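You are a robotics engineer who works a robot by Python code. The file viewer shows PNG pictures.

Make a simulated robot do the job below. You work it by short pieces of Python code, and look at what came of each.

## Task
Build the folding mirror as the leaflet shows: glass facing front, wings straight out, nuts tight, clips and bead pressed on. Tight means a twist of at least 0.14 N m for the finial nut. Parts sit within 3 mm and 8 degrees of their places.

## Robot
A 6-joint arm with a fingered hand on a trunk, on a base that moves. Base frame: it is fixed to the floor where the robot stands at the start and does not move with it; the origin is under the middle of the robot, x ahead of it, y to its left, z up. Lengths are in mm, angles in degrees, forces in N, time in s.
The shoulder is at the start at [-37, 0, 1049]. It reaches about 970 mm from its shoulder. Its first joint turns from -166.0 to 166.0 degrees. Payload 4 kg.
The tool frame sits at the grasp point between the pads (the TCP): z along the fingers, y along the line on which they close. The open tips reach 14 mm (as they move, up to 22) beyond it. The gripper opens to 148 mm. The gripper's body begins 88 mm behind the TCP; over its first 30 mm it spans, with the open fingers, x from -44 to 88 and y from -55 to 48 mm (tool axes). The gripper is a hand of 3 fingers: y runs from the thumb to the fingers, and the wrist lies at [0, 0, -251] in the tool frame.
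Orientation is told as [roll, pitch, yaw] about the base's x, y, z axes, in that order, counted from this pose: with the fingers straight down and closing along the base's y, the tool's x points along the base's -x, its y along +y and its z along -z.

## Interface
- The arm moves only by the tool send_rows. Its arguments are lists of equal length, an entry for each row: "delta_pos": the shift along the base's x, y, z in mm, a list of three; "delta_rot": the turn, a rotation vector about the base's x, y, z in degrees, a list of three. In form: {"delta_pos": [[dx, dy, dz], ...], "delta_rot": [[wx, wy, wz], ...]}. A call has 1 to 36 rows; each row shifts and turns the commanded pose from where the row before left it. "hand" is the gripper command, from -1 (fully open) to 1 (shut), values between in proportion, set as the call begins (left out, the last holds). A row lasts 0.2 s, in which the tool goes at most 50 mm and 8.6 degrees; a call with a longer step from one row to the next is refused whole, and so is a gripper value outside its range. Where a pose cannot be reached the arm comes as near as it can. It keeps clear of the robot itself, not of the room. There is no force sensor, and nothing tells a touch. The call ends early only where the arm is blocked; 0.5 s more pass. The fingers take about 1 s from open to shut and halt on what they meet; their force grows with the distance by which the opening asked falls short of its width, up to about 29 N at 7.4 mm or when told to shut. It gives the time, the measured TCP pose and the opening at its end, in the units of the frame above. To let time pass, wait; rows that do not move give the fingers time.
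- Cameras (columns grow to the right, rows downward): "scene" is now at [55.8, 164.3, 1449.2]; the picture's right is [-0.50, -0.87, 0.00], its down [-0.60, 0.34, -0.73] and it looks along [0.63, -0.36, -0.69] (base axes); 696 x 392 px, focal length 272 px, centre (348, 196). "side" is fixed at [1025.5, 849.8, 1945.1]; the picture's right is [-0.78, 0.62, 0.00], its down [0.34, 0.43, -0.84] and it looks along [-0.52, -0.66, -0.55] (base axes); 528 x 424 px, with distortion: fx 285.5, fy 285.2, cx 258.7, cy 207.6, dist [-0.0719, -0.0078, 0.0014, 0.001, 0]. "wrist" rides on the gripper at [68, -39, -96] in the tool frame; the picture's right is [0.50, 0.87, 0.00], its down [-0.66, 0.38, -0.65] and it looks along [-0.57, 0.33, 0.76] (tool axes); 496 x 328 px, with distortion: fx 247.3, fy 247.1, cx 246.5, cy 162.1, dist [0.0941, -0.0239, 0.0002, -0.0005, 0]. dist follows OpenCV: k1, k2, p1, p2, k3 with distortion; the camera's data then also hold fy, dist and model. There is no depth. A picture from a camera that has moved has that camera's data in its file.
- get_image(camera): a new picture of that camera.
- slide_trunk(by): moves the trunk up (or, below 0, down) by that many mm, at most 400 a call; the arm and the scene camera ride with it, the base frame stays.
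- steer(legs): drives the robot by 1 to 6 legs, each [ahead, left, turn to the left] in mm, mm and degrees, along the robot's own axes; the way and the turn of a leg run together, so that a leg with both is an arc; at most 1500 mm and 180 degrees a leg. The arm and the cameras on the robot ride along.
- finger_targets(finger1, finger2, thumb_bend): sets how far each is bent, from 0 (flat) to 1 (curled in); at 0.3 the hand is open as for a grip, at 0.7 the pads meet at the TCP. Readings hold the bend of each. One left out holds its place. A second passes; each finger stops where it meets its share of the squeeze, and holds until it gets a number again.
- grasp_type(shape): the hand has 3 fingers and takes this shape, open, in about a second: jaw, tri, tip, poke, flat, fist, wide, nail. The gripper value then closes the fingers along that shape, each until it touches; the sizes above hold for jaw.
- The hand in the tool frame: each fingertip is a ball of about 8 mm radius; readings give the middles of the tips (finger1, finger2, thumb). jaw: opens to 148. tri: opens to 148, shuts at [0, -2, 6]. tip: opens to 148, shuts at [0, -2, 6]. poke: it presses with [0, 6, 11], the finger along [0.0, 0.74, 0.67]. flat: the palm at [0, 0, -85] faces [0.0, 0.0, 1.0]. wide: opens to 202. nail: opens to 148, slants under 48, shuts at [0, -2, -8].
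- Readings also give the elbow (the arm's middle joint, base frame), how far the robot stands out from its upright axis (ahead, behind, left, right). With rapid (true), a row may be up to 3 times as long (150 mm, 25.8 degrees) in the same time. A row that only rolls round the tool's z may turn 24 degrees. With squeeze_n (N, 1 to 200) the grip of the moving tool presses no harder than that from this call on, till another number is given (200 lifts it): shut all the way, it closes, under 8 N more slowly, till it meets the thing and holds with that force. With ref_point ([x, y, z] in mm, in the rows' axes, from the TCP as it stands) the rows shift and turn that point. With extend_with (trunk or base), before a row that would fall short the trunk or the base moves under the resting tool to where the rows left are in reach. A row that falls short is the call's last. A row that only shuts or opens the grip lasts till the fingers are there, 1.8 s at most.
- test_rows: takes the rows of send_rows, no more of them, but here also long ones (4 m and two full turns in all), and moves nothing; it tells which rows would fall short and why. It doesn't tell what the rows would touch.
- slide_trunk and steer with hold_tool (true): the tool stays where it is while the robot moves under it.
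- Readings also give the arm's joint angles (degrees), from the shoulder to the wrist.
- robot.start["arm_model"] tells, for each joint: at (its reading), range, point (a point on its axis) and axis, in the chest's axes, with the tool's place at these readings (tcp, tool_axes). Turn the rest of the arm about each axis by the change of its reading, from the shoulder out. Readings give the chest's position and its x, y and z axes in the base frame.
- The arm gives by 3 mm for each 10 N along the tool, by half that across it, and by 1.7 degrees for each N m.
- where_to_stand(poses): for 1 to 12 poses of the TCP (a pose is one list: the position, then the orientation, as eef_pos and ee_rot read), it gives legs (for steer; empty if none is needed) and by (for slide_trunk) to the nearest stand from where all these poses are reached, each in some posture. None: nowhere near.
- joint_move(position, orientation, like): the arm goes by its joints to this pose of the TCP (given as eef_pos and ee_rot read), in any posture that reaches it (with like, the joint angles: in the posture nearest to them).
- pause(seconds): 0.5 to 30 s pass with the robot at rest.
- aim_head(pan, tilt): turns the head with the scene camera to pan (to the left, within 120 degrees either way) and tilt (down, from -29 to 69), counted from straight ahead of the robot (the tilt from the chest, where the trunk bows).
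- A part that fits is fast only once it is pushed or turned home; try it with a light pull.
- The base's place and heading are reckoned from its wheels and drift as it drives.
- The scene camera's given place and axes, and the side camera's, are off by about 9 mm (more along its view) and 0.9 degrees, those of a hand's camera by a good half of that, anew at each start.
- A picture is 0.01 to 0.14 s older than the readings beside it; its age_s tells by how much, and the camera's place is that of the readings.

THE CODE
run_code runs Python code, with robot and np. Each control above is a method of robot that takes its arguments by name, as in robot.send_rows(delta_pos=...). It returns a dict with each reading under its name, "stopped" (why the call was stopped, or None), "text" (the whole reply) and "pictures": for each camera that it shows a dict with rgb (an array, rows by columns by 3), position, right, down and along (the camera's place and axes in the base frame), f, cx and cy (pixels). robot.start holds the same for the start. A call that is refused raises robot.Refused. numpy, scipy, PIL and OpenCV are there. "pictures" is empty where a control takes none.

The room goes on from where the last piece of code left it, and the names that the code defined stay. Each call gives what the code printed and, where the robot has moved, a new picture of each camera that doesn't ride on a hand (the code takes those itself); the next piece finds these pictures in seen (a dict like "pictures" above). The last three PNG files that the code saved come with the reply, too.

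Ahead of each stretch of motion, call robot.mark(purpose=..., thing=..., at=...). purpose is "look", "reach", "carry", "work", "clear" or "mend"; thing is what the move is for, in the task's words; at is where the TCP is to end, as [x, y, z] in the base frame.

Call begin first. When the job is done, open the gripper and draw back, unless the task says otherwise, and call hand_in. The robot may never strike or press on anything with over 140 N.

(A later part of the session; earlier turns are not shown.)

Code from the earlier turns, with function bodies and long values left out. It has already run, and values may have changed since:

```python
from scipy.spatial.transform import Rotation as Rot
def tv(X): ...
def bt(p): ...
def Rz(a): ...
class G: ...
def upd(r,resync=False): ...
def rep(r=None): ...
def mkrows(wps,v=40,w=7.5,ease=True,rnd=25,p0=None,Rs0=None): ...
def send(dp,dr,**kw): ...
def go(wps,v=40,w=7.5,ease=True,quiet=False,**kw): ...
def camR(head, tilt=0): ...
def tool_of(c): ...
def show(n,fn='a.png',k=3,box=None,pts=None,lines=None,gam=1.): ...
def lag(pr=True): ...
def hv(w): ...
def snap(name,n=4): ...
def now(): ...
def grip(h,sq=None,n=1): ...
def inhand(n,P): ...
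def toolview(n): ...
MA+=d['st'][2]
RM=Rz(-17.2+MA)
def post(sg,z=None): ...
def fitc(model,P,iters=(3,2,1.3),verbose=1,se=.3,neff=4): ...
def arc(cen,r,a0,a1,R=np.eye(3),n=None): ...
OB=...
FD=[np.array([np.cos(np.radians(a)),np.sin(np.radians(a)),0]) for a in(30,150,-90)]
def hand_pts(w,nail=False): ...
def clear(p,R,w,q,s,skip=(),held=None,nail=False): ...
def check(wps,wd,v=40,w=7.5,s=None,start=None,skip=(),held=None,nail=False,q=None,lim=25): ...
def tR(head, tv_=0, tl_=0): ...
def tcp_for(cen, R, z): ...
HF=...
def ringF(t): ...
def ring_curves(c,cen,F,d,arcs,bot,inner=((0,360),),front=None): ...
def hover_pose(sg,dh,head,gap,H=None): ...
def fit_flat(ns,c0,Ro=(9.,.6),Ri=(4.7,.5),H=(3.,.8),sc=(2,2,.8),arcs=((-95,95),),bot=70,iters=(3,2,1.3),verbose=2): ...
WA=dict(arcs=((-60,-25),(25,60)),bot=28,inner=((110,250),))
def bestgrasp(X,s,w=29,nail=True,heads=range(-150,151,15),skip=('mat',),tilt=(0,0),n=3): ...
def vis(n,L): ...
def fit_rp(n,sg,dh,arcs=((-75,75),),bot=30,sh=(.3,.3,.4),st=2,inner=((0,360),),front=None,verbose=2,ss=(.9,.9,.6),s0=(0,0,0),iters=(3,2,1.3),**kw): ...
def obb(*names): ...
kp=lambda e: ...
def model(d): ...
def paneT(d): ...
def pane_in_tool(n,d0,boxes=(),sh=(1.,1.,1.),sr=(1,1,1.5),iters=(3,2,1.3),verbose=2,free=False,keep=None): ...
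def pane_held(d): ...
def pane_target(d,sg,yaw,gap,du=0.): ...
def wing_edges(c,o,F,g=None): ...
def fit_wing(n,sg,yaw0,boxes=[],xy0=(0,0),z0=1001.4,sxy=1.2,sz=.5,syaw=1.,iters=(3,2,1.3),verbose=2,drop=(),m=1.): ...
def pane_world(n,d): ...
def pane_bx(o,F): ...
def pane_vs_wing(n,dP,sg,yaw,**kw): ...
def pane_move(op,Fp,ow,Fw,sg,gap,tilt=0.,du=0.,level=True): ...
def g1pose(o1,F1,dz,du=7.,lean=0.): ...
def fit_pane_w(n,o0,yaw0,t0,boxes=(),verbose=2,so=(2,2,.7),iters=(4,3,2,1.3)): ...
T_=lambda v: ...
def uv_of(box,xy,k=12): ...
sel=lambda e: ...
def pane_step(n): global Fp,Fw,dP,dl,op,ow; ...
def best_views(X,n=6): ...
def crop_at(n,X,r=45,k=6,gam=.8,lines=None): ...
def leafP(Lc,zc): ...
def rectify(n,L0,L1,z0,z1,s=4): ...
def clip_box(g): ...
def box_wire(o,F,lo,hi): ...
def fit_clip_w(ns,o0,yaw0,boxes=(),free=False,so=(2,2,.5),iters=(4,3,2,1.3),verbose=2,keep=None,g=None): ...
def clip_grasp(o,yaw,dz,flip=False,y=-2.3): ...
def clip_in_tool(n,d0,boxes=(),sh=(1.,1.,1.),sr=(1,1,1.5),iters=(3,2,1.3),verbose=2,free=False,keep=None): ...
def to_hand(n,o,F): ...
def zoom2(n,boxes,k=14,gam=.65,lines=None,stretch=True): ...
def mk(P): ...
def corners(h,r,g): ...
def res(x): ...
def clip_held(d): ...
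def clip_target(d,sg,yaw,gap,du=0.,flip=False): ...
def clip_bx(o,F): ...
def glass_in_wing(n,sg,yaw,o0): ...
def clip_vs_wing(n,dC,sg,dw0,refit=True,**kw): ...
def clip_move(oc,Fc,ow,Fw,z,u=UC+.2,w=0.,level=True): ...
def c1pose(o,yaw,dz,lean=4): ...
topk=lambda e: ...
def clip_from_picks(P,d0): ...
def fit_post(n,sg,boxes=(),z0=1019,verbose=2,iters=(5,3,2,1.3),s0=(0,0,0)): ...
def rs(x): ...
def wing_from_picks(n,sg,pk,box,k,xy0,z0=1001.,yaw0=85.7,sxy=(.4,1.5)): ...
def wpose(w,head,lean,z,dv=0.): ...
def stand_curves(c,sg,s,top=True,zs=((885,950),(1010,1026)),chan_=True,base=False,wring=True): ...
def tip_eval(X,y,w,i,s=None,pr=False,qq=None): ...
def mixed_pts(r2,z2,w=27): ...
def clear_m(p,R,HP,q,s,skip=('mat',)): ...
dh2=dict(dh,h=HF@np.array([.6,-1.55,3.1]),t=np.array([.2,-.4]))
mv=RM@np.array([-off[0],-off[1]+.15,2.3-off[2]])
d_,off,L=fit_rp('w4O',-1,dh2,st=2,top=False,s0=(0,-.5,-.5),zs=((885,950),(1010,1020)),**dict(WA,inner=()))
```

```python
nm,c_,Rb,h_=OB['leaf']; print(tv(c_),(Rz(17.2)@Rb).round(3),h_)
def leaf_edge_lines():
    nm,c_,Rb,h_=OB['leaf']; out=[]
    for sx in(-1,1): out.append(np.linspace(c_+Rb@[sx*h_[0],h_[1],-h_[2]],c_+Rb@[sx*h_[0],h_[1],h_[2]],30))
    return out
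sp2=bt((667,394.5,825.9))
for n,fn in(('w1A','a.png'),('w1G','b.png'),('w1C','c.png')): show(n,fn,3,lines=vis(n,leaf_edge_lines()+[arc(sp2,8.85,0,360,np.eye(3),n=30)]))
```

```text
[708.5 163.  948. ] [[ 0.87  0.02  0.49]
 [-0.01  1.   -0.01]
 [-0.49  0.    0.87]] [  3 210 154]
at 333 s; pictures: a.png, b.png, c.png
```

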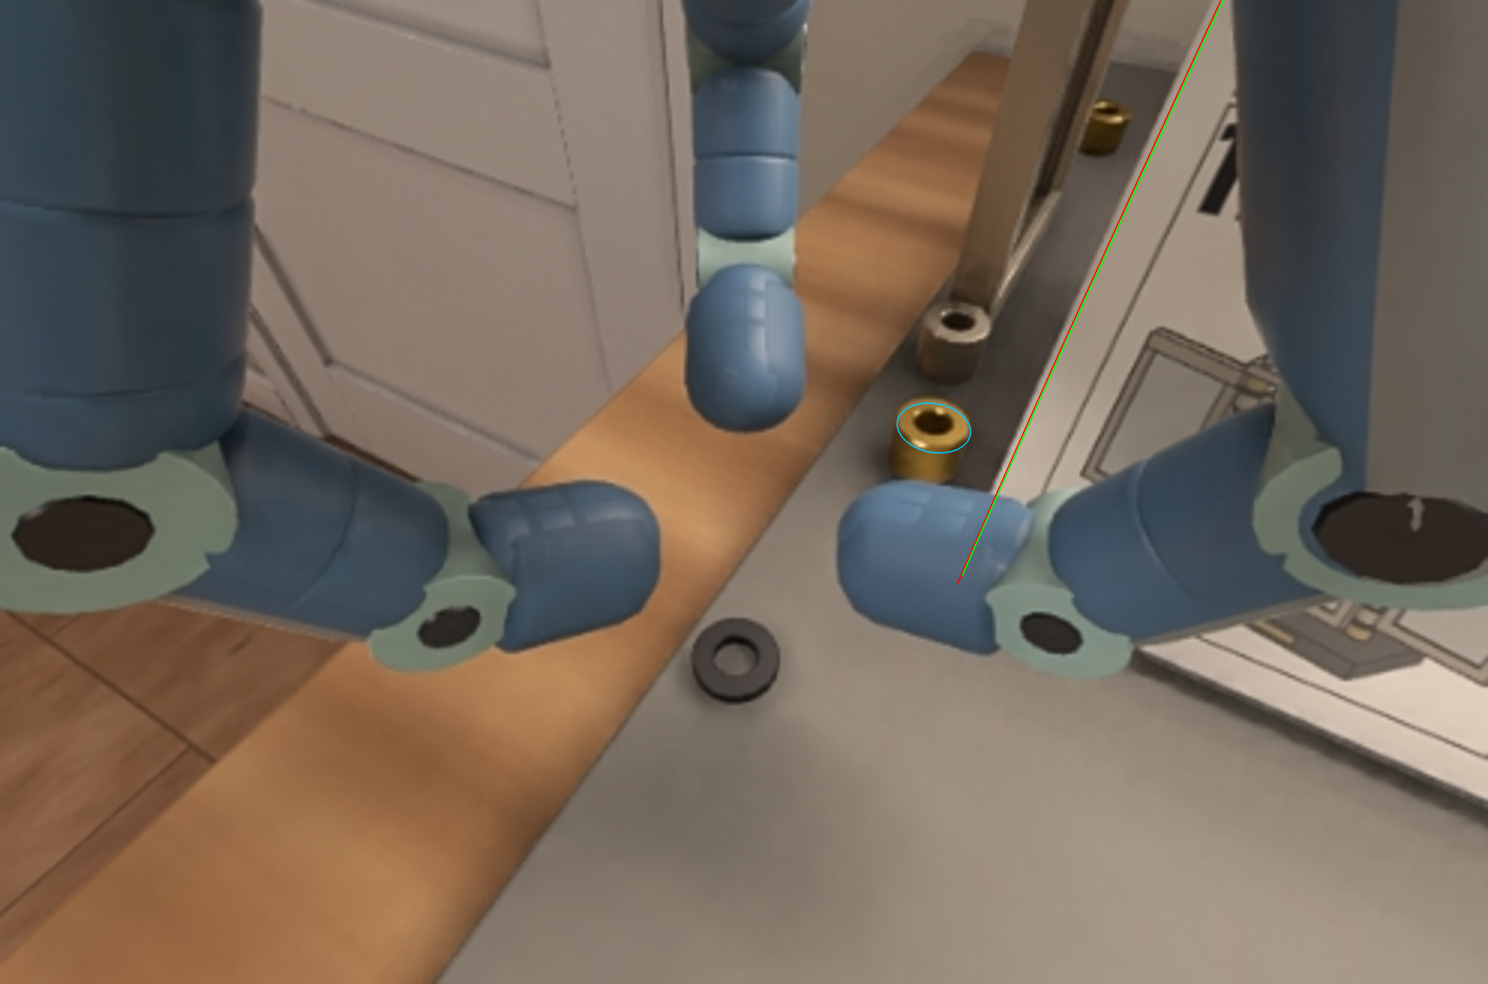

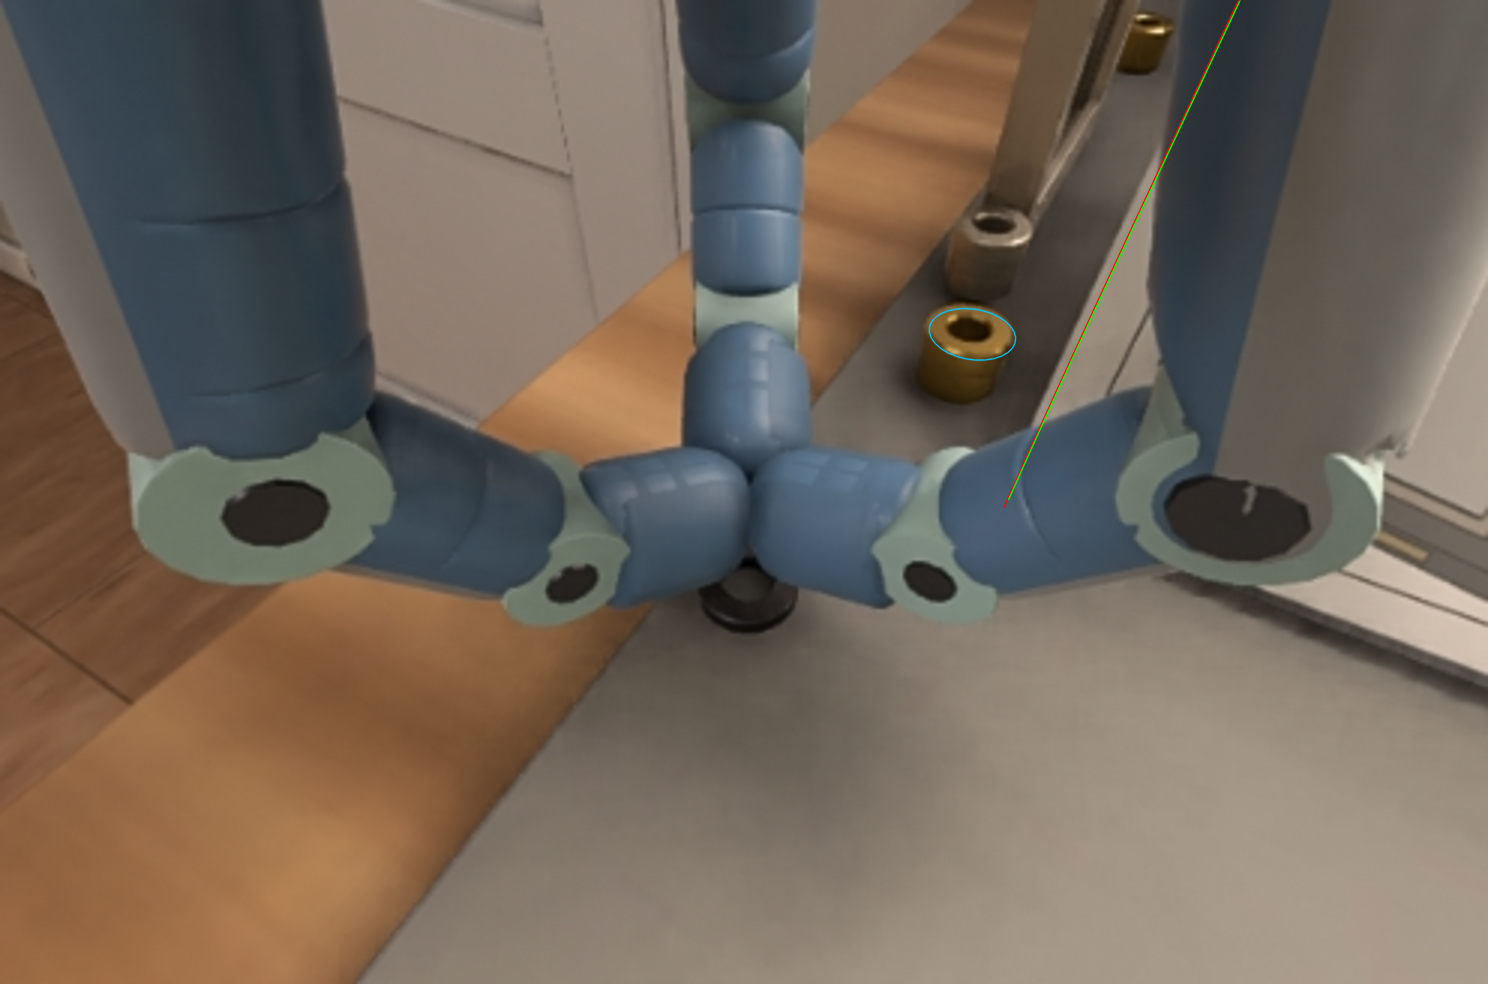

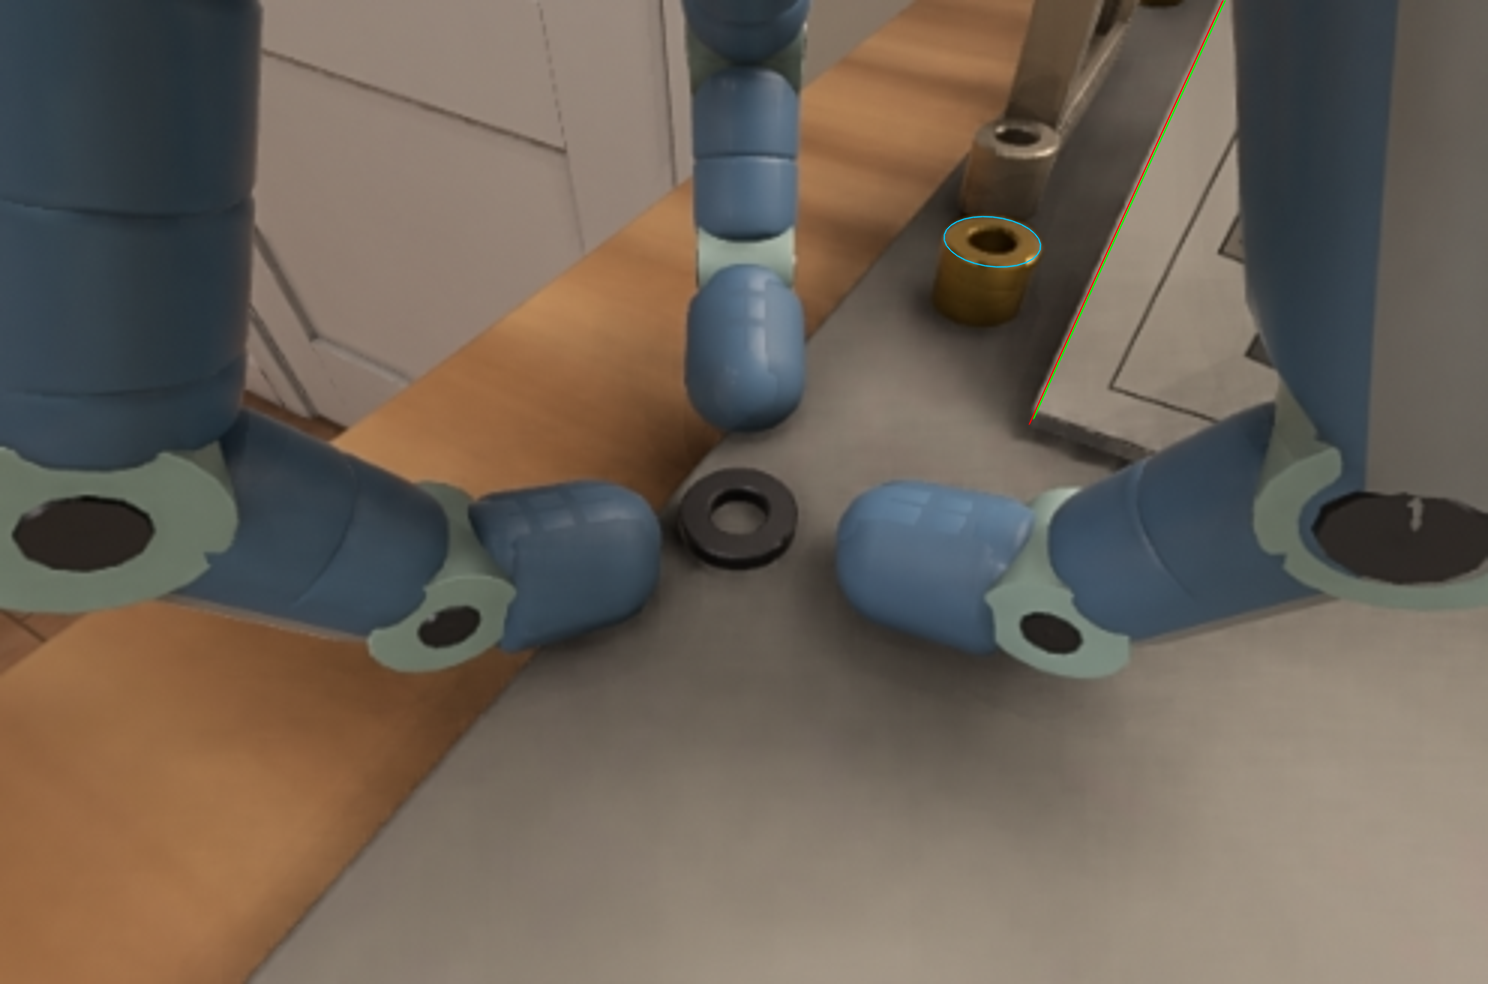

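```python
OB['leaf']=(nm,c_+Rb@[0,.7,0],Rb,np.array([3,210.8,154]))
def dense_pts(w):
    H,lab=hand_pts(w,False); out=[H[45:]]
    for j in range(3):
        A=H[15*j:15*j+15]; out.append(np.vstack([A,(A[1:]+A[:-1])/2]))
    return np.vstack(out)
def dist_box(P,name):
    nm,c,Rb,h=OB[name]; Y=np.abs((P[:,:3]-c)@Rb)-h; return np.linalg.norm(np.maximum(Y,0),axis=1)+np.minimum(Y.max(1),0)-P[:,3]
DP={w:dense_pts(w) for w in range(10,101)}
def sweep_eval(d,al,tv_,tl_,pr=False):
    R=tR(al,tv_,tl_); cen=np.array([667-d*np.cos(np.radians(al)),394.5-d*np.sin(np.radians(al))]); w0=int(max(30,2*(d+8.85+2.5)))
    ws=[int(x) for x in np.linspace(15,w0,4)]
    dz=np.array([[(R@(u*(w/2+8)+[0,0,6]))[2] for u in FD] for w in ws]); z=821.6-dz.min(); p=tcp_for(cen,R,z); cl=[]
    for w in ws:
        H=DP[w].copy(); H[:,:3]=H[:,:3]@R.T+p; dd=dist_box(H,'leaf'); cl.append(dd.min())
    hi=max((z+dz[:,1]).max(),(z+dz[0]).max())
    if pr: print('d',d,'al',al,'lean',tv_,tl_,'centre',cen.round(0),'w0',w0,'clear',np.round(cl,1),'z',round(z,1),'tips closed',(z+dz[0]).round(1),'open',(z+dz[-1]).round(1))
    return min(cl),hi,cen
for d in(0,10,15,20,25,30,35):
    best=[]
    for al in range(-50,11,5):
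        for tv_ in range(-4,9,2):
            for tl_ in range(-10,3,2):
                c,hi,cen=sweep_eval(d,al,tv_,tl_)
                if hi<824.6 and cen[1]<409: best.append((c,al,tv_,tl_))
    best.sort(reverse=True)
    for b in best[:2]: sweep_eval(d,*b[1:],pr=True)
```

```text
d 0 al -30 lean -2 -4 centre [667. 394.] w0 30 clear [-3.3 -3.7 -4.1 -4.6] z 829.2 tips closed [822.1 823.3 824.2] open [821.6 823.3 824.7]
d 0 al -35 lean -4 -2 centre [667. 394.] w0 30 clear [-5. -5. -5. -5.] z 828.5 tips closed [821.9 822.  823.7] open [821.6 821.7 824.3]
d 10 al -25 lean 0 -4 centre [658. 399.] w0 42 clear [-0.  -0.  -0.8 -2. ] z 829.6 tips closed [822.5 824.1 824.2] open [821.6 824.5 824.8]
d 10 al -25 lean 2 -2 centre [658. 399.] w0 42 clear [-1.2 -1.4 -1.6 -2.5] z 828.7 tips closed [822.1 823.4 822.6] open [821.6 824.  822.5]
d 15 al -25 lean 0 -2 centre [653. 401.] w0 52 clear [ 0.7  0.3 -0.  -0.2] z 828.8 tips closed [822.2 823.  823.1] open [821.6 823.3 823.5]
d 15 al -25 lean 2 -2 centre [653. 401.] w0 52 clear [-0.1 -0.5 -0.6 -1. ] z 828.9 tips closed [822.3 823.6 822.8] open [821.6 824.5 822.6]
d 20 al -20 lean 0 -2 centre [648. 401.] w0 62 clear [3.6 3.1 3.  2.7] z 828.9 tips closed [822.4 823.1 823.3] open [821.6 823.4 823.8]
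d 20 al -20 lean -2 -2 centre [648. 401.] w0 62 clear [1.9 1.9 1.9 1.9] z 828.7 tips closed [822.3 822.4 823.5] open [821.6 821.9 824.6]
d 25 al -15 lean -2 -2 centre [643. 401.] w0 72 clear [5.5 4.  5.9 5.8] z 828.7 tips closed [822.3 822.3 823.5] open [821.6 821.6 824.9]
d 25 al -20 lean -2 -2 centre [644. 403.] w0 72 clear [5.  4.5 4.2 4. ] z 828.8 tips closed [822.4 822.5 823.6] open [821.6 821.9 825. ]
d 30 al -15 lean -2 -2 centre [638. 402.] w0 82 clear [6.9 6.5 6.3 6.1] z 828.8 tips closed [822.4 822.4 823.6] open [821.6 821.6 825.2]
d 30 al -10 lean -2 -2 centre [637. 400.] w0 82 clear [5.7 6.4 7.8 7.9] z 829.0 tips closed [822.7 822.6 823.8] open [822.  821.6 825.4]
d 35 al -10 lean -2 -2 centre [633. 401.] w0 92 clear [8.2 8.1 8.  7.9] z 829.1 tips closed [822.8 822.7 823.9] open [822.  821.6 825.8]
d 35 al -10 lean 0 -2 centre [633. 401.] w0 92 clear [8.  7.7 7.5 7.5] z 829.4 tips closed [822.9 823.5 823.8] open [821.6 823.7 824.8]
at 333 s; pictures: none, as the robot has not moved
```

```python
sweep_eval(28,-15,-1,-2,pr=True); sweep_eval(28,-13,-1.5,-2,pr=True)
def sweep_pose(X,d,al,tv_=-1.3,tl_=-2,z=829.):
    R=tR(al,tv_,tl_); cen=np.array(X[:2])-d*np.array([np.cos(np.radians(al)),np.sin(np.radians(al))]); return tcp_for(cen,R,z),R
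pG,RG=sweep_pose((667,394.5),28,-14); print(tv(pG)); pH=pG+T_((-3,5,22))
w_a=[(G.p+[0,0,24],G.R,14),(G.p+T_((10,8,56)),G.R,24),(bt((600,-60,1100)),camR(-6))]
q=check(w_a,27,nail=True,lim=30); print(clear(*w_a[-1][:2],148,q,G.s)[:3])
w_b=[(bt((605,150,1085)),camR(-9)),(bt((590,330,1020)),camR(-12)),(bt((612,412,915)),RG),(pH,RG,20)]
q=check(w_b,80,start=w_a[-1][:2],q=q,lim=30)
check([(pG,RG)],80,start=(pH,RG),q=q,v=6,lim=30)
dp,dr,PP,RR=mkrows(w_a+w_b,50); print(len(dp)); print(robot.test_rows(delta_pos=dp.tolist(),delta_rot=dr.tolist())['text'][:120])
```

```text
d 28 al -15 lean -1 -2 centre [640. 402.] w0 78 clear [6.5 6.1 5.9 5.6] z 829.0 tips closed [822.5 822.8 823.5] open [821.6 822.6 824.7]
d 28 al -13 lean -1.5 -2 centre [640. 401.] w0 78 clear [6.3 5.7 6.7 6.7] z 828.8 tips closed [822.4 822.5 823.5] open [821.6 822.  824.8]
[639.97 401.48 829.  ]
   mirror:7.1 finger@[536.0, -189.0, 1024.0]; post-1:7.2 finger@[536.0, -189.0, 1024.0]; wR:7.7 finger@[536.0, -189.0, 1024.0]
   q end [ 34.   2.   0. 121.   3.  52. -90.]
[(49.9, 'post1', 'finger'), (66.8, 'mirror', 'finger'), (67.6, 'wL', 'finger')]
   leaf:7.1 finger@[630.0, 408.0, 869.0]; sp2:10.5 finger@[637.0, 406.0, 851.0]; mat:22.7 finger@[637.0, 406.0, 851.0]; leaffoot:28.7 finger@[637.0, 406.0, 851.0]
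   q end [-37.  40.   0. 114.  -9.  25.  -1.]
   sp2:0.6 finger@[639.0, 403.0, 834.0]; mat:0.7 finger@[640.0, 401.0, 829.0]; leaf:6.2 finger@[640.0, 401.0, 829.0]; leaffoot:11.2 finger@[640.0, 401.0, 829.0]
   q end [-36.  43.   0. 113. -10.  22.  -1.]
22
every row is in reach
fingertips at the last pose, as now bent (base frame): [[729.0, 220.0, 859.0], [747.0, 188.0, 859.
at 333 s; pictures: scene, side
```

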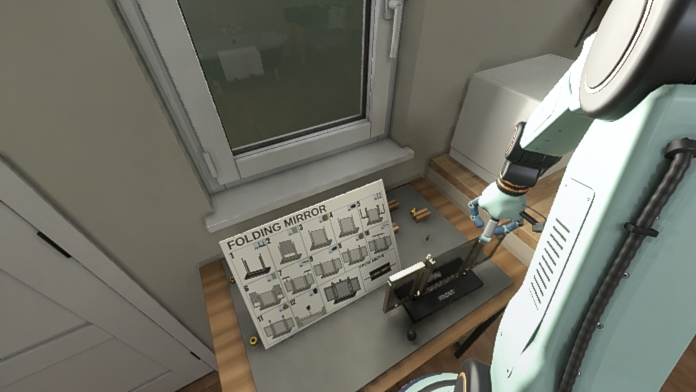

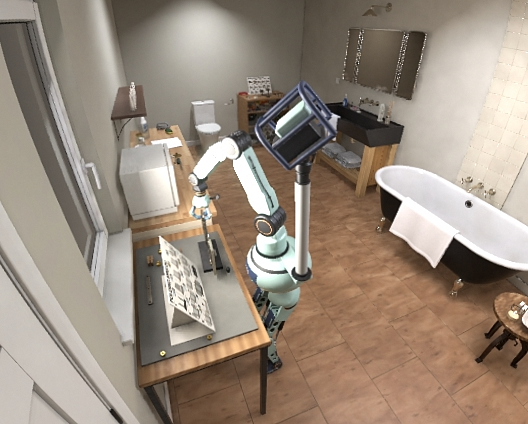

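```python
pH=pG+T_((0,7,21)); w_b=[(bt((605,150,1085)),camR(-9)),(bt((590,335,1020)),camR(-12)),(bt((615,418,910)),RG),(pH,RG,20)]
robot.mark(purpose='reach',thing='spacer',at=pG.round(0).tolist())
go(w_a,40); upd(robot.grasp_type(shape='jaw'))
check(w_b,82,lim=30); go(w_b,40,hand=hv(82)); lag(); snap('s2A'); print(G.s['fingertips'])
SP=dict(Ro=(8.85,.1),Ri=(4.65,.1),H=(13.6,.15))
show('s2A','a.png',3,lines=vis('s2A',leaf_edge_lines()+[arc(sp2,8.85,0,360,np.eye(3),n=30)]))
```

```text
t 335.6 stop None | tcp [ 600.97  -61.54 1102.2 ] cmd [ 600.  -60. 1100.] rot [0.1, 0.3, -53.2] w 26.4 q [33.6, 2.5, 0.0, 120.8, 3.2, 53.1, -89.6]
   leaf:10.5 finger@[632.0, 411.0, 868.0]; sp2:11.4 finger@[640.0, 408.0, 850.0]; mat:21.7 finger@[640.0, 408.0, 850.0]; leaffoot:29.1 finger@[640.0, 408.0, 850.0]
   q end [-37.  41.   0. 113.  -9.  25.  -1.]
t 340.6 stop None | tcp [640.67 407.79 849.1 ] cmd [639.97 408.48 850.  ] rot [-2.2, -0.6, -60.7] w 82.0 q [-37.2, 40.5, 0.0, 113.4, -8.7, 24.8, -1.5]
true [640.56 407.53 849.24] lag [ 0.59 -0.95 -0.76] rot lag [ 0.01 -0.13  0.23]
[[41.7, 24.9, 7.5], [-41.3, 24.1, 6.6], [-1.0, -48.7, 5.9]]
at 341 s; pictures: scene, side, a.png
```

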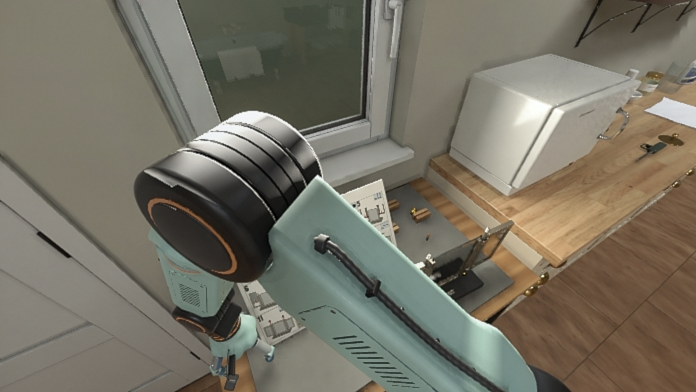

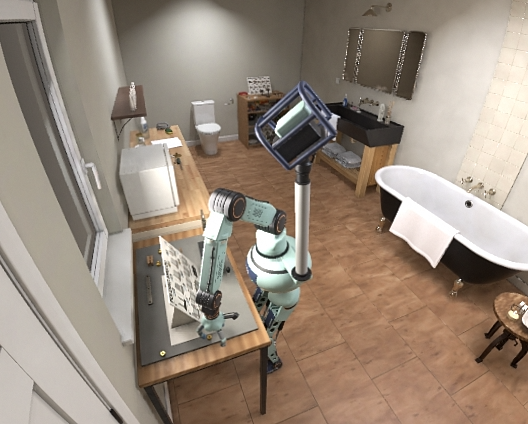

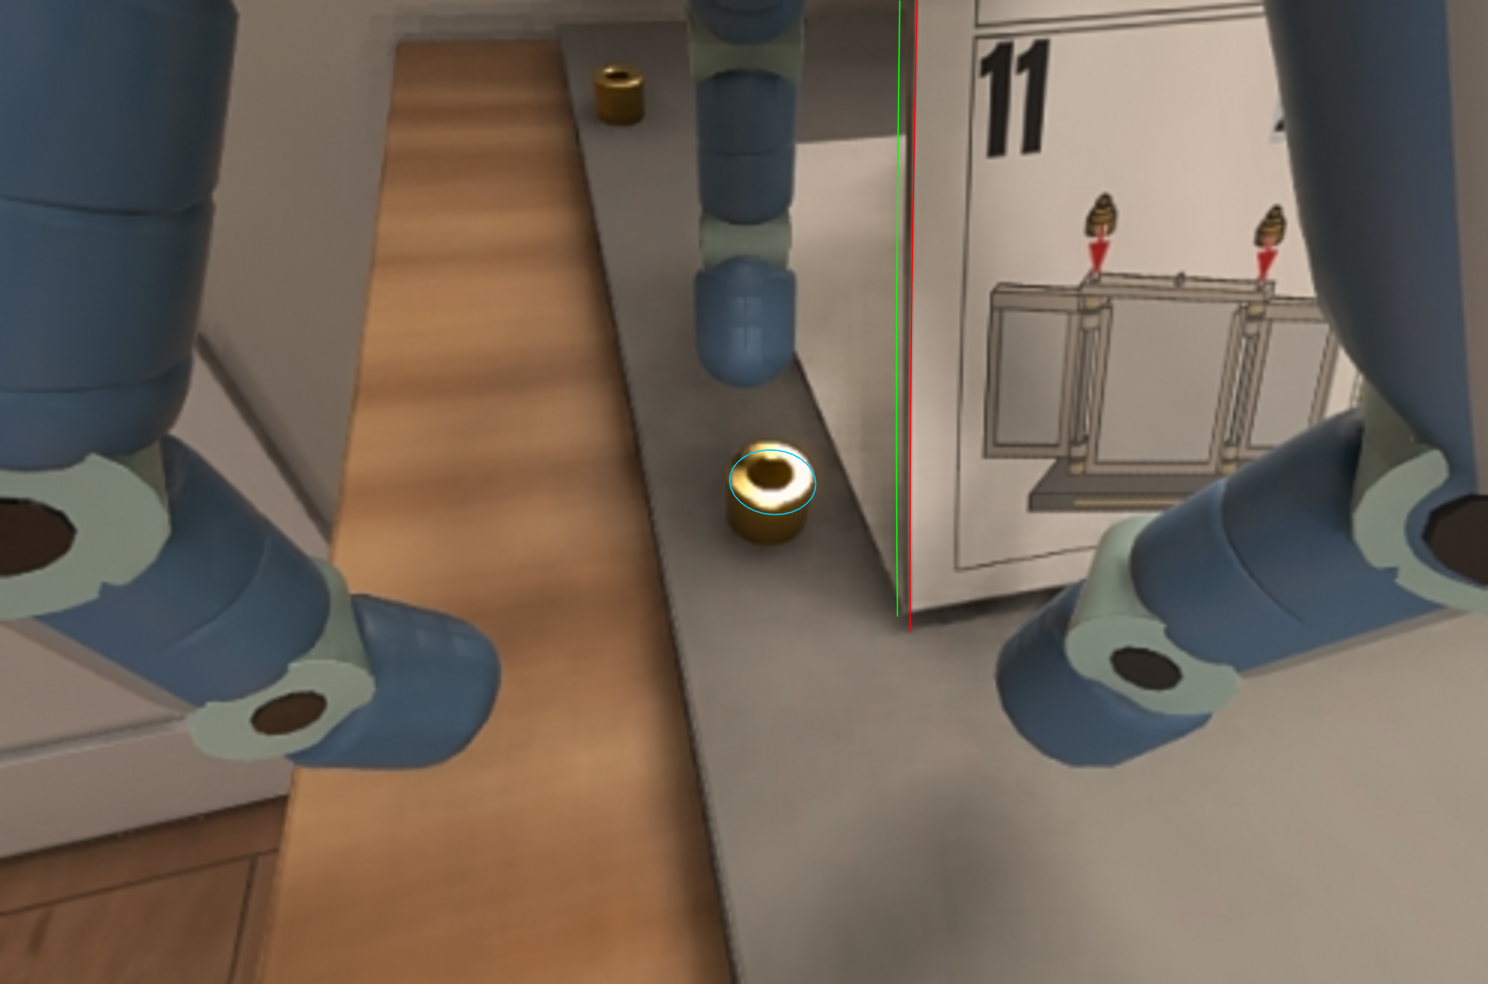

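```python
ds,L=fit_flat(['s2A'],sp2+T_((2.5,0,0)),Ro=(8.85,.1),Ri=(4.65,.1),H=(13.6,.1),sc=(2,2,.4),iters=(4,3,2,1.3)); X2=tv(ds['c'])
pG,RG=sweep_pose(X2,28.5,-14,-1.,-1.7,829.7); print(tv(pG)); check([(pG+[0,0,10],RG),(pG,RG)],82,v=6,lim=12,skip=('sp2',))
pt,Rt=now(); off=(G.p-pt)*[.6,.6,0]
go([(pG+off+T_((1,1,9)),RG,8),(pG+off,RG,5)],8); lag(); snap('s2B'); print(G.s['fingertips'])
def spacer_in_tool(n,h0,t0=np.zeros(2),st=.3,sc=(2,2,.6),arcs=((-95,95),),bot=60,inner=((0,360),),iters=(4,3,2,1.3),verbose=2):
    c=toolview(n)
    def model(d): return ring_curves(c,HF@d['h'],ringF(d['t']),dict(Ro=8.85,Ri=4.65,H=13.6),arcs,bot,inner),np.zeros(1)
    d,cv=fitc(model,dict(h=(h0,np.array(sc)),t=(t0,st)),iters=iters,verbose=verbose); return d,[inhand(n,x[1]) for x in cv]
def w2h(n,X,head):
    pT,RT=tool_of(n); return HF.T@((X-pT)@RT),np.degrees(Rot.from_matrix(HF.T@RT.T@Rz(-17.2+head)).as_rotvec())[:2]
h0,t0=w2h('s2B',ds['c'],-14); print(h0,t0,[ (HF.T@np.array(f)).round(1) for f in G.s['fingertips']])
d_,L=spacer_in_tool('s2B',h0,t0,arcs=((-95,-40),(40,95))); show('s2B','a.png',3,lines=vis('s2B',L+leaf_edge_lines()))
```

```text
cost 5.0 c [755.96 178.9  825.81]+-[0.28 0.22 0.38] | Ro 8.79+-0.07 | Ri 4.68+-0.08 | H 13.58+-0.1
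  out:0.12/0.12(n19,S176); in:-0.04/0.06(n17,S201); bot:0.04/0.06(n9,S28)
[669.25 394.44 825.81]
[641.71 401.52 829.7 ]
   mat:1.6 finger@[642.0, 402.0, 830.0]; leaf:5.1 finger@[642.0, 402.0, 838.0]; leaffoot:11.4 finger@[642.0, 402.0, 830.0]
   q end [-36.  43.   0. 114. -10.  22.  -1.]
t 341.9 stop None | tcp [641.7  401.41 828.1 ] cmd [641.35 402.09 829.7 ] rot [-2.3, -0.6, -60.7] w 82.0 q [-36.3, 43.2, 0.0, 113.2, -9.6, 22.3, -1.4]
true [641.7  401.95 828.37] lag [ 0.35 -0.14 -1.33] rot lag [-0.3   0.2   0.29]
[[41.7, 24.9, 7.5], [-41.3, 24.1, 6.6], [-1.0, -48.7, 5.9]]
[28.57 -0.77 -2.25] [ 2.23 -0.68] [array([-23.7,  42.4,  -7.5]), array([47.8,  0.2, -6.6]), array([-23.5, -42.7,  -5.9])]
cost 11.4 h [27.79 -0.38 -2.27]+-[0.4  0.07 0.38] | t [ 2.21 -0.63]+-[0.29 0.29]
  out:0.07/0.23(n5,S205); out:0.04/0.07(n5,S59); in:-0.13/0.47(n36,S204); bot:-0.05/0.09(n9,S28)
at 342 s; pictures: scene, side, a.png
```

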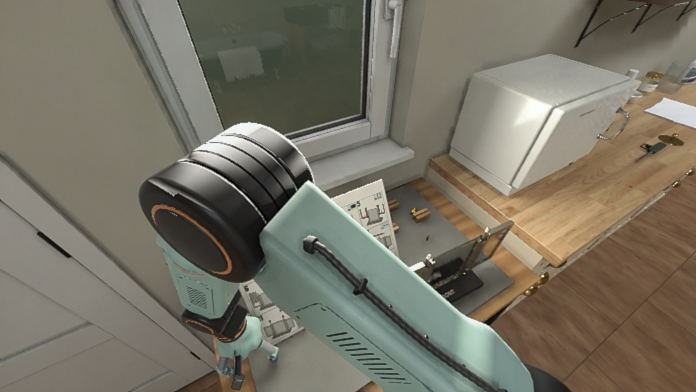

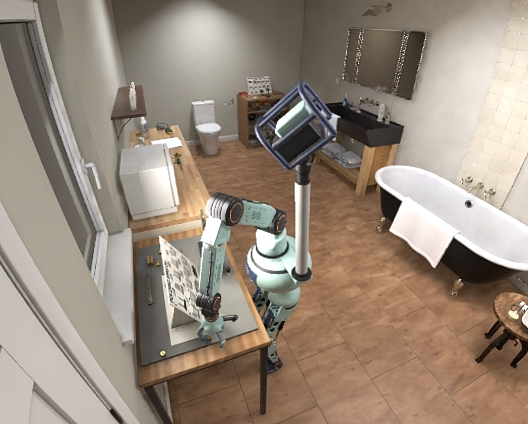

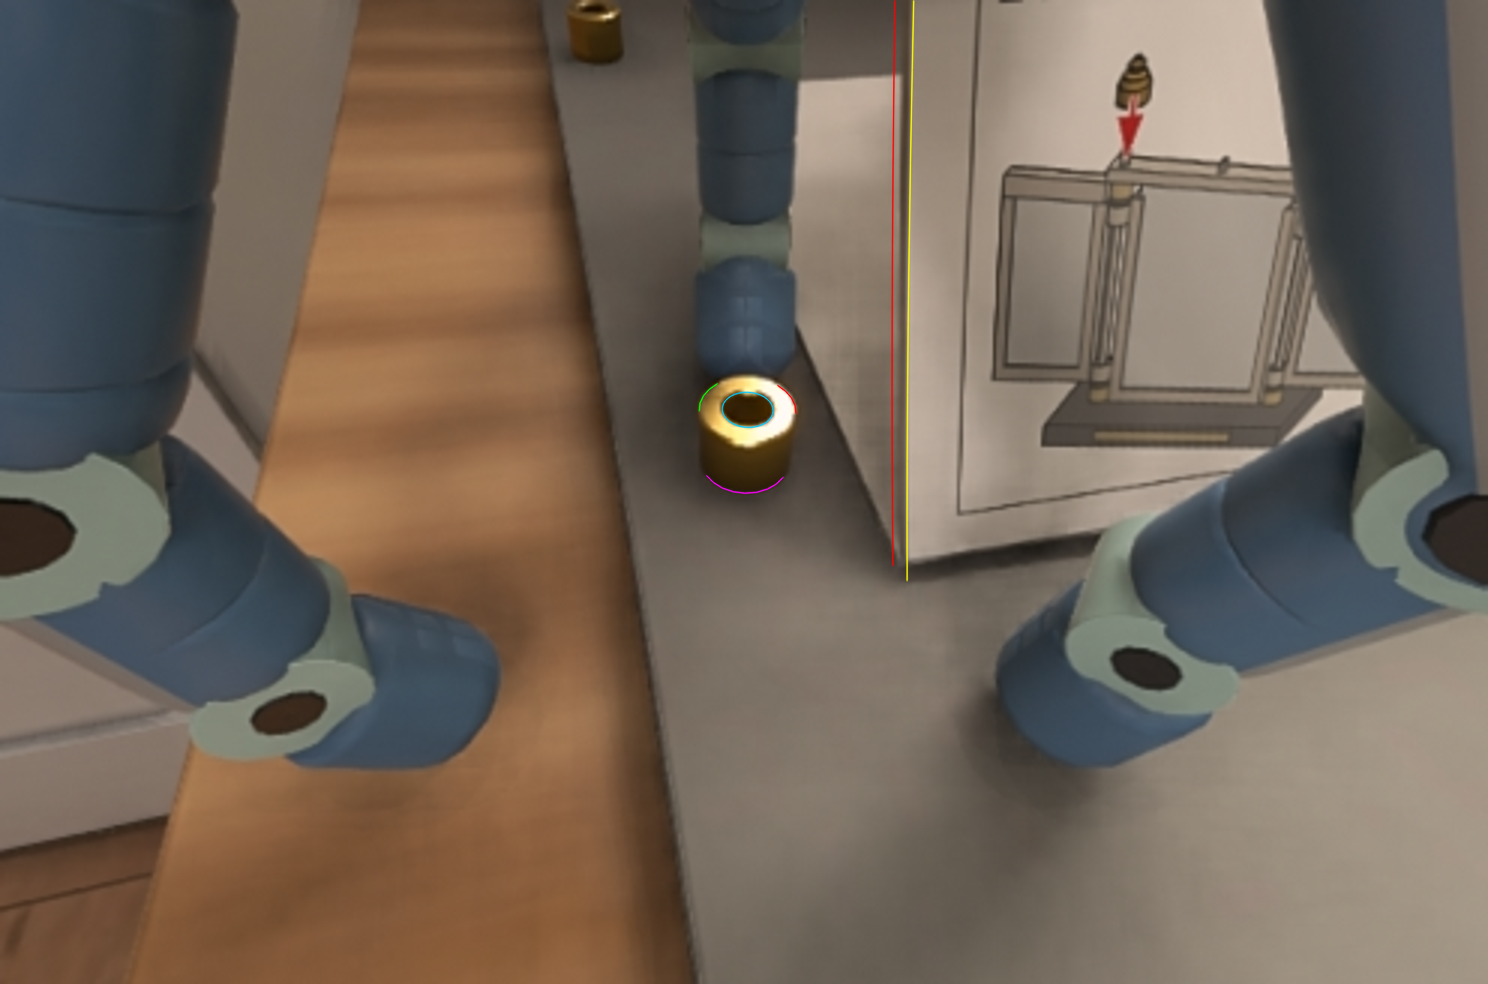

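```python
rep()
robot.mark(purpose='work',thing='spacer',at=(G.p+[0,0,1.3]).round(0).tolist())
send([[0,0,1.3]],[[0,0,0]]); lag()
grip(hv(50),5,1); snap('s2C')
print([ (HF.T@np.array(f)).round(1) for f in G.s['fingertips']])
r2=np.linalg.norm(np.array(G.s['fingertips'][1])[:2])
d_,L=spacer_in_tool('s2C',np.array([r2-17,-.4,-3.4]),t0,sc=(3,3,.8),arcs=((-95,-40),(40,95)),iters=(8,5,3,2,1.3)); show('s2C','a.png',3,lines=vis('s2C',L))
```

```text
t 341.9 stop None | tcp [641.7  401.41 828.1 ] cmd [641.35 402.09 829.7 ] rot [-2.3, -0.6, -60.7] w 82.0 q [-36.3, 43.2, 0.0, 113.2, -9.6, 22.3, -1.4]
true [641.72 402.2  829.83] lag [ 0.37  0.11 -1.17] rot lag [-0.24  0.16  0.28]
t 343.8 stop None | tcp [641.95 402.95 829.5 ] cmd [641.35 402.09 831.  ] rot [-2.2, -0.6, -60.7] w 48.9 q [-36.3, 42.9, 0.0, 113.3, -9.6, 22.4, -1.4]
[[28.2, 16.3, 6.2], [-27.8, 16.3, 6.5], [-0.1, -33.3, 5.4]] [0.57, 0.57, 0.57]
[array([-16.3,  28.2,  -6.2]), array([32.2,  0.2, -6.5]), array([-16.6, -28.9,  -5.4])]
cost 20.6 h [14.02 -0.24 -3.95]+-[0.39 0.09 0.44] | t [ 2.23 -0.65]+-[0.29 0.29]
  out:0.47/0.47(n5,S218); out:0.15/0.15(n5,S100); in:-0.22/0.51(n36,S195); bot:-0.03/0.07(n9,S31)
at 344 s; pictures: scene, side, a.png
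```

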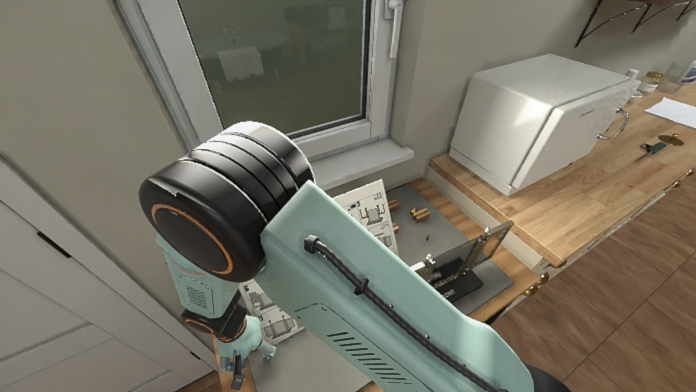

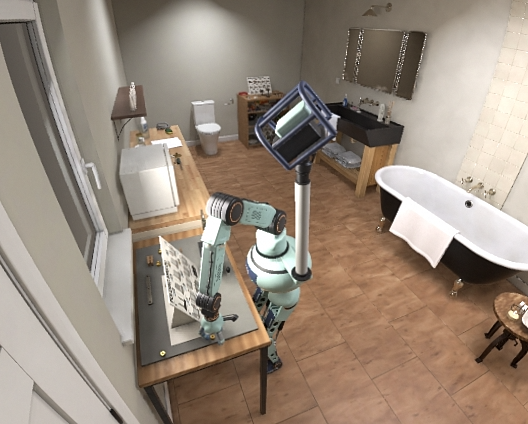

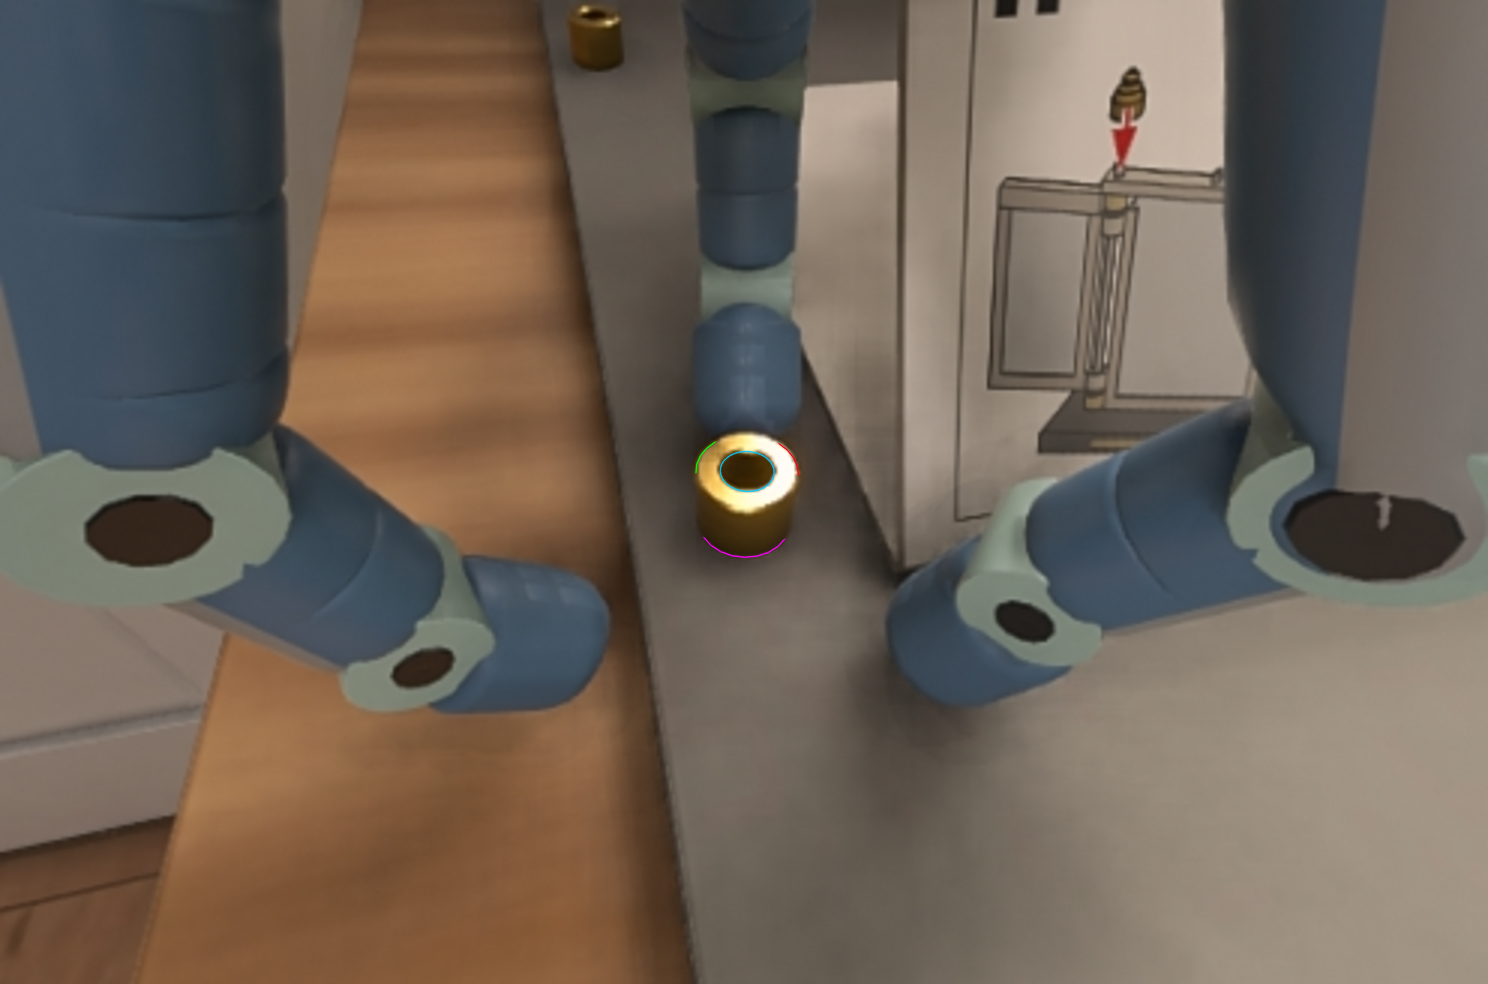

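```python
grip(hv(23),5,1); snap('s2D')
d_,L=spacer_in_tool('s2D',np.array([1.5,-.3,-4.]),t0,sc=(3,3,.8),arcs=((-80,-35),(35,80)),bot=40,iters=(6,4,2,1.3)); show('s2D','a.png',5,box=(150,100,350,240),lines=vis('s2D',L))
if np.hypot(*d_['h'][:2])<3.5:
    send([[0,0,-1.3]],[[0,0,0]]); lag(); grip(1,12,1); grip(1,12,2); snap('s2E')
    d_,L=spacer_in_tool('s2E',np.array([0,-.3,-2.6]),t0,st=4,sc=(1.5,1.5,1.2),arcs=((-75,-30),(30,75)),bot=35,iters=(4,3,2,1.3)); show('s2E','b.png',6,box=(170,120,330,240),lines=vis('s2E',L))
```

```text
t 344.9 stop None | tcp [641.95 402.95 829.5 ] cmd [641.35 402.09 831.  ] rot [-2.2, -0.6, -60.7] w 23.4 q [-36.3, 42.9, 0.0, 113.3, -9.6, 22.4, -1.4]
[[16.3, 8.8, 5.0], [-15.8, 8.1, 5.5], [0.1, -18.7, 4.8]] [0.65, 0.66, 0.64]
cost 12.3 h [ 1.16  0.15 -4.34]+-[0.3  0.08 0.39] | t [ 2.24 -0.68]+-[0.29 0.29]
  out:0.05/0.16(n5,S224); out:-0.02/0.16(n5,S117); in:-0.38/0.41(n36,S198); bot:-0.04/0.08(n9,S34)
true [641.16 402.67 829.54] lag [-0.19  0.59 -0.16] rot lag [-0.26  0.15  0.26]
t 346.3 stop None | tcp [641.23 403.25 829.6 ] cmd [641.35 402.09 829.7 ] rot [-2.2, -0.6, -60.7] w 13.1 q [-36.3, 43.1, 0.0, 113.2, -9.6, 22.3, -1.4]
[[13.0, 6.6, 5.9], [-12.3, 7.5, 5.8], [0.2, -12.8, 4.5]] [0.66, 0.67, 0.67]
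t 346.9 stop None | tcp [641.23 403.25 829.6 ] cmd [641.35 402.09 829.7 ] rot [-2.2, -0.6, -60.7] w 13.2 q [-36.3, 43.1, 0.0, 113.2, -9.6, 22.3, -1.4]
[[12.8, 6.9, 5.4], [-12.3, 7.5, 5.8], [0.2, -12.8, 4.5]] [0.67, 0.67, 0.67]
cost 12.1 h [ 1.07  1.08 -2.07]+-[0.36 0.12 0.4 ] | t [ 0.86 -0.75]+-[1.46 0.99]
  out:-0.00/0.13(n5,S188); out:0.02/0.04(n5,S58); in:-0.10/0.42(n36,S184); bot:0.02/0.08(n9,S24)
at 347 s; pictures: scene, side, a.png, b.png
```

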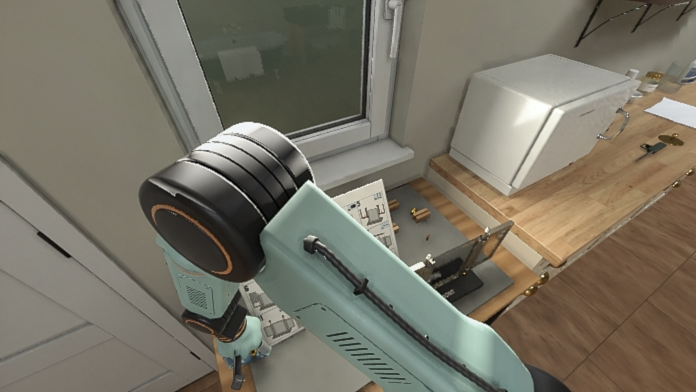

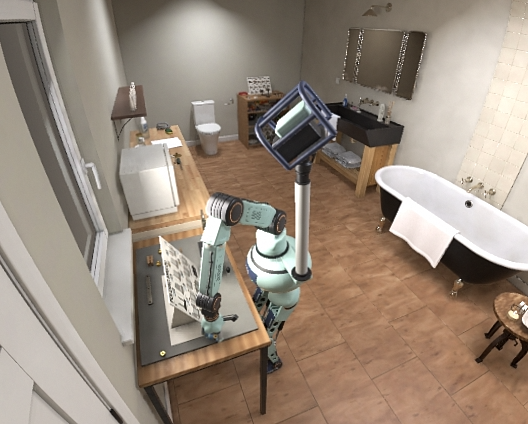

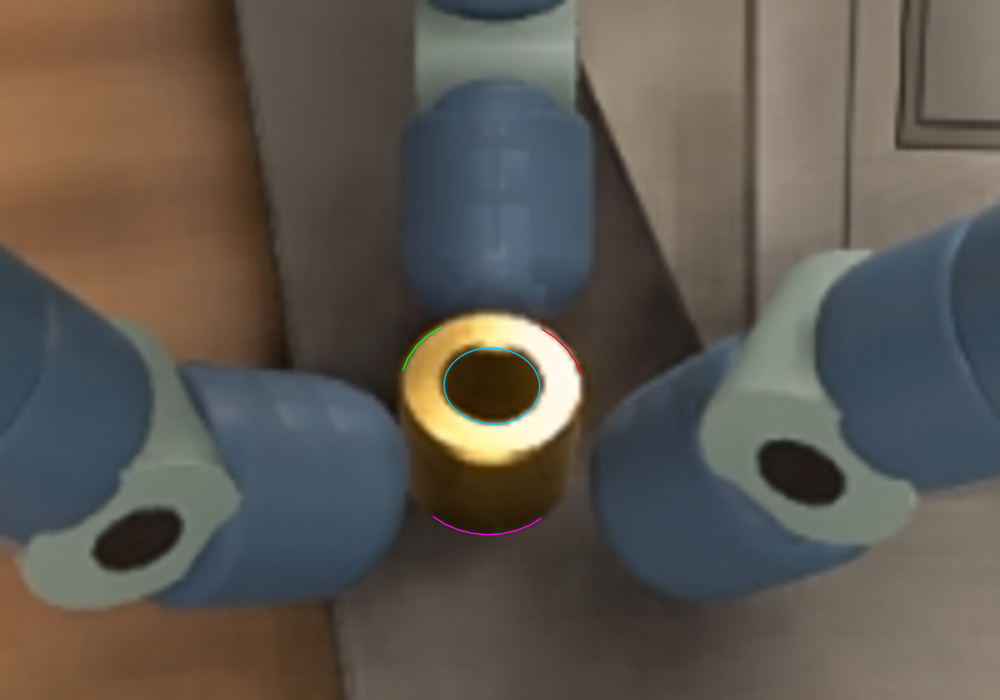

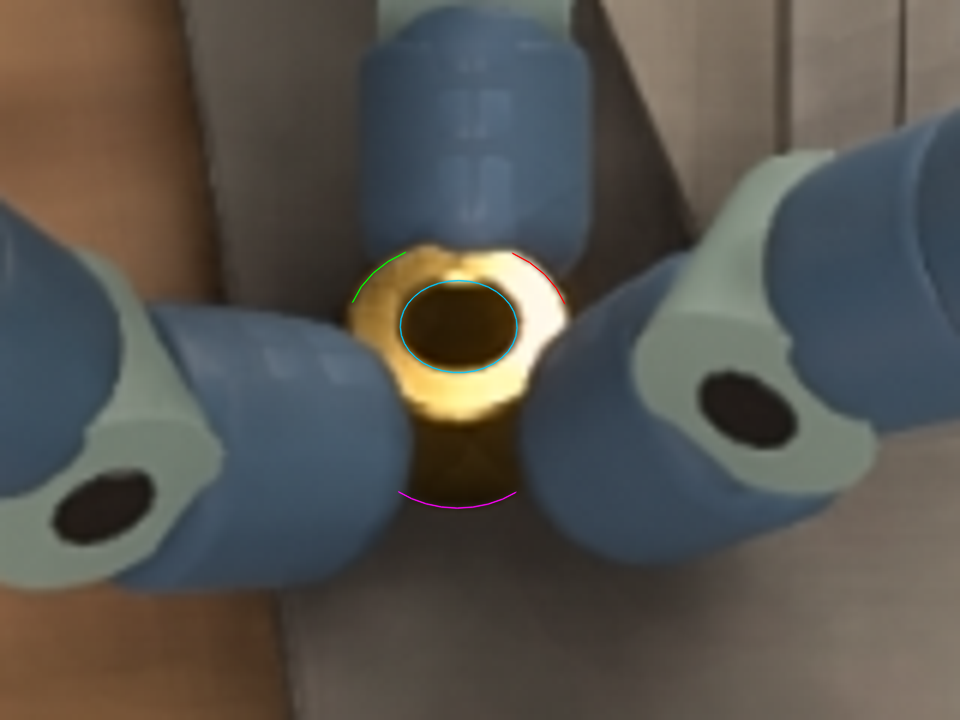

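```python
robot.mark(purpose='carry',thing='spacer',at=post(1,1036).round(0).tolist())
go([(G.p+T_((-3,2,8)),None,6),(G.p+T_((-18,6,40)),None,14)],14); snap('s2F'); print(G.s['fingertips'])
d_,L=spacer_in_tool('s2F',d_['h'],d_['t'],st=3,sc=(1.,1.,1.),arcs=((-75,-30),(30,75)),bot=35,iters=(3,2,1.3)); show('s2F','a.png',6,box=(170,120,330,240),lines=vis('s2F',L))
dsp=dict(h=HF@d_['h'],t=d_['t'],Ro=8.85,Ri=4.65,H=13.6)
OB.pop('sp2',None)
pa,Ra=hover_pose(1,dsp,MA,16); pa=pa+RM@[0,-.8,0]; print(tv(pa))
spheld=np.array([[0,0,10,9.]])
wps=[(bt((600,395,940)),G.R),(bt((585,300,1050)),camR(-10)),(bt((580,130,1100)),Ra),(pa+T_((5,25,24)),Ra),(pa+[0,0,9],Ra,20),(pa,Ra,10)]
check(wps,13,held=spheld,lim=30)
dp,dr,PP,RR=mkrows(wps,36); print(len(dp)); print(robot.test_rows(delta_pos=dp.tolist(),delta_rot=dr.tolist())['text'][:60])
```

```text
t 348.5 stop None | tcp [623.32 407.02 869.5 ] cmd [623.35 408.09 869.7 ] rot [-2.2, -0.6, -60.7] w 13.2 q [-38.5, 36.8, 0.0, 116.6, -8.7, 25.3, -0.2]
[[12.8, 6.9, 5.4], [-12.3, 7.5, 5.8], [0.2, -12.8, 4.5]]
cost 9.2 h [ 1.08  1.08 -2.09]+-[0.34 0.12 0.39] | t [ 0.9  -0.62]+-[1.36 0.95]
  out:-0.02/0.07(n5,S174); out:-0.07/0.18(n5,S23); in:0.06/0.38(n36,S183); bot:-0.00/0.10(n9,S63)
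[ 549.66  -16.79 1073.82]
   post1:12.7 held@[550.0, -17.0, 1074.0]; leaf:17.3 finger@[623.0, 408.0, 870.0]
   q end [ 31.  -4.   0. 134.   2.  46. -88.]
19
every row is in reach
fingertips at the last pose, as now be
at 349 s; pictures: scene, side, a.png
```

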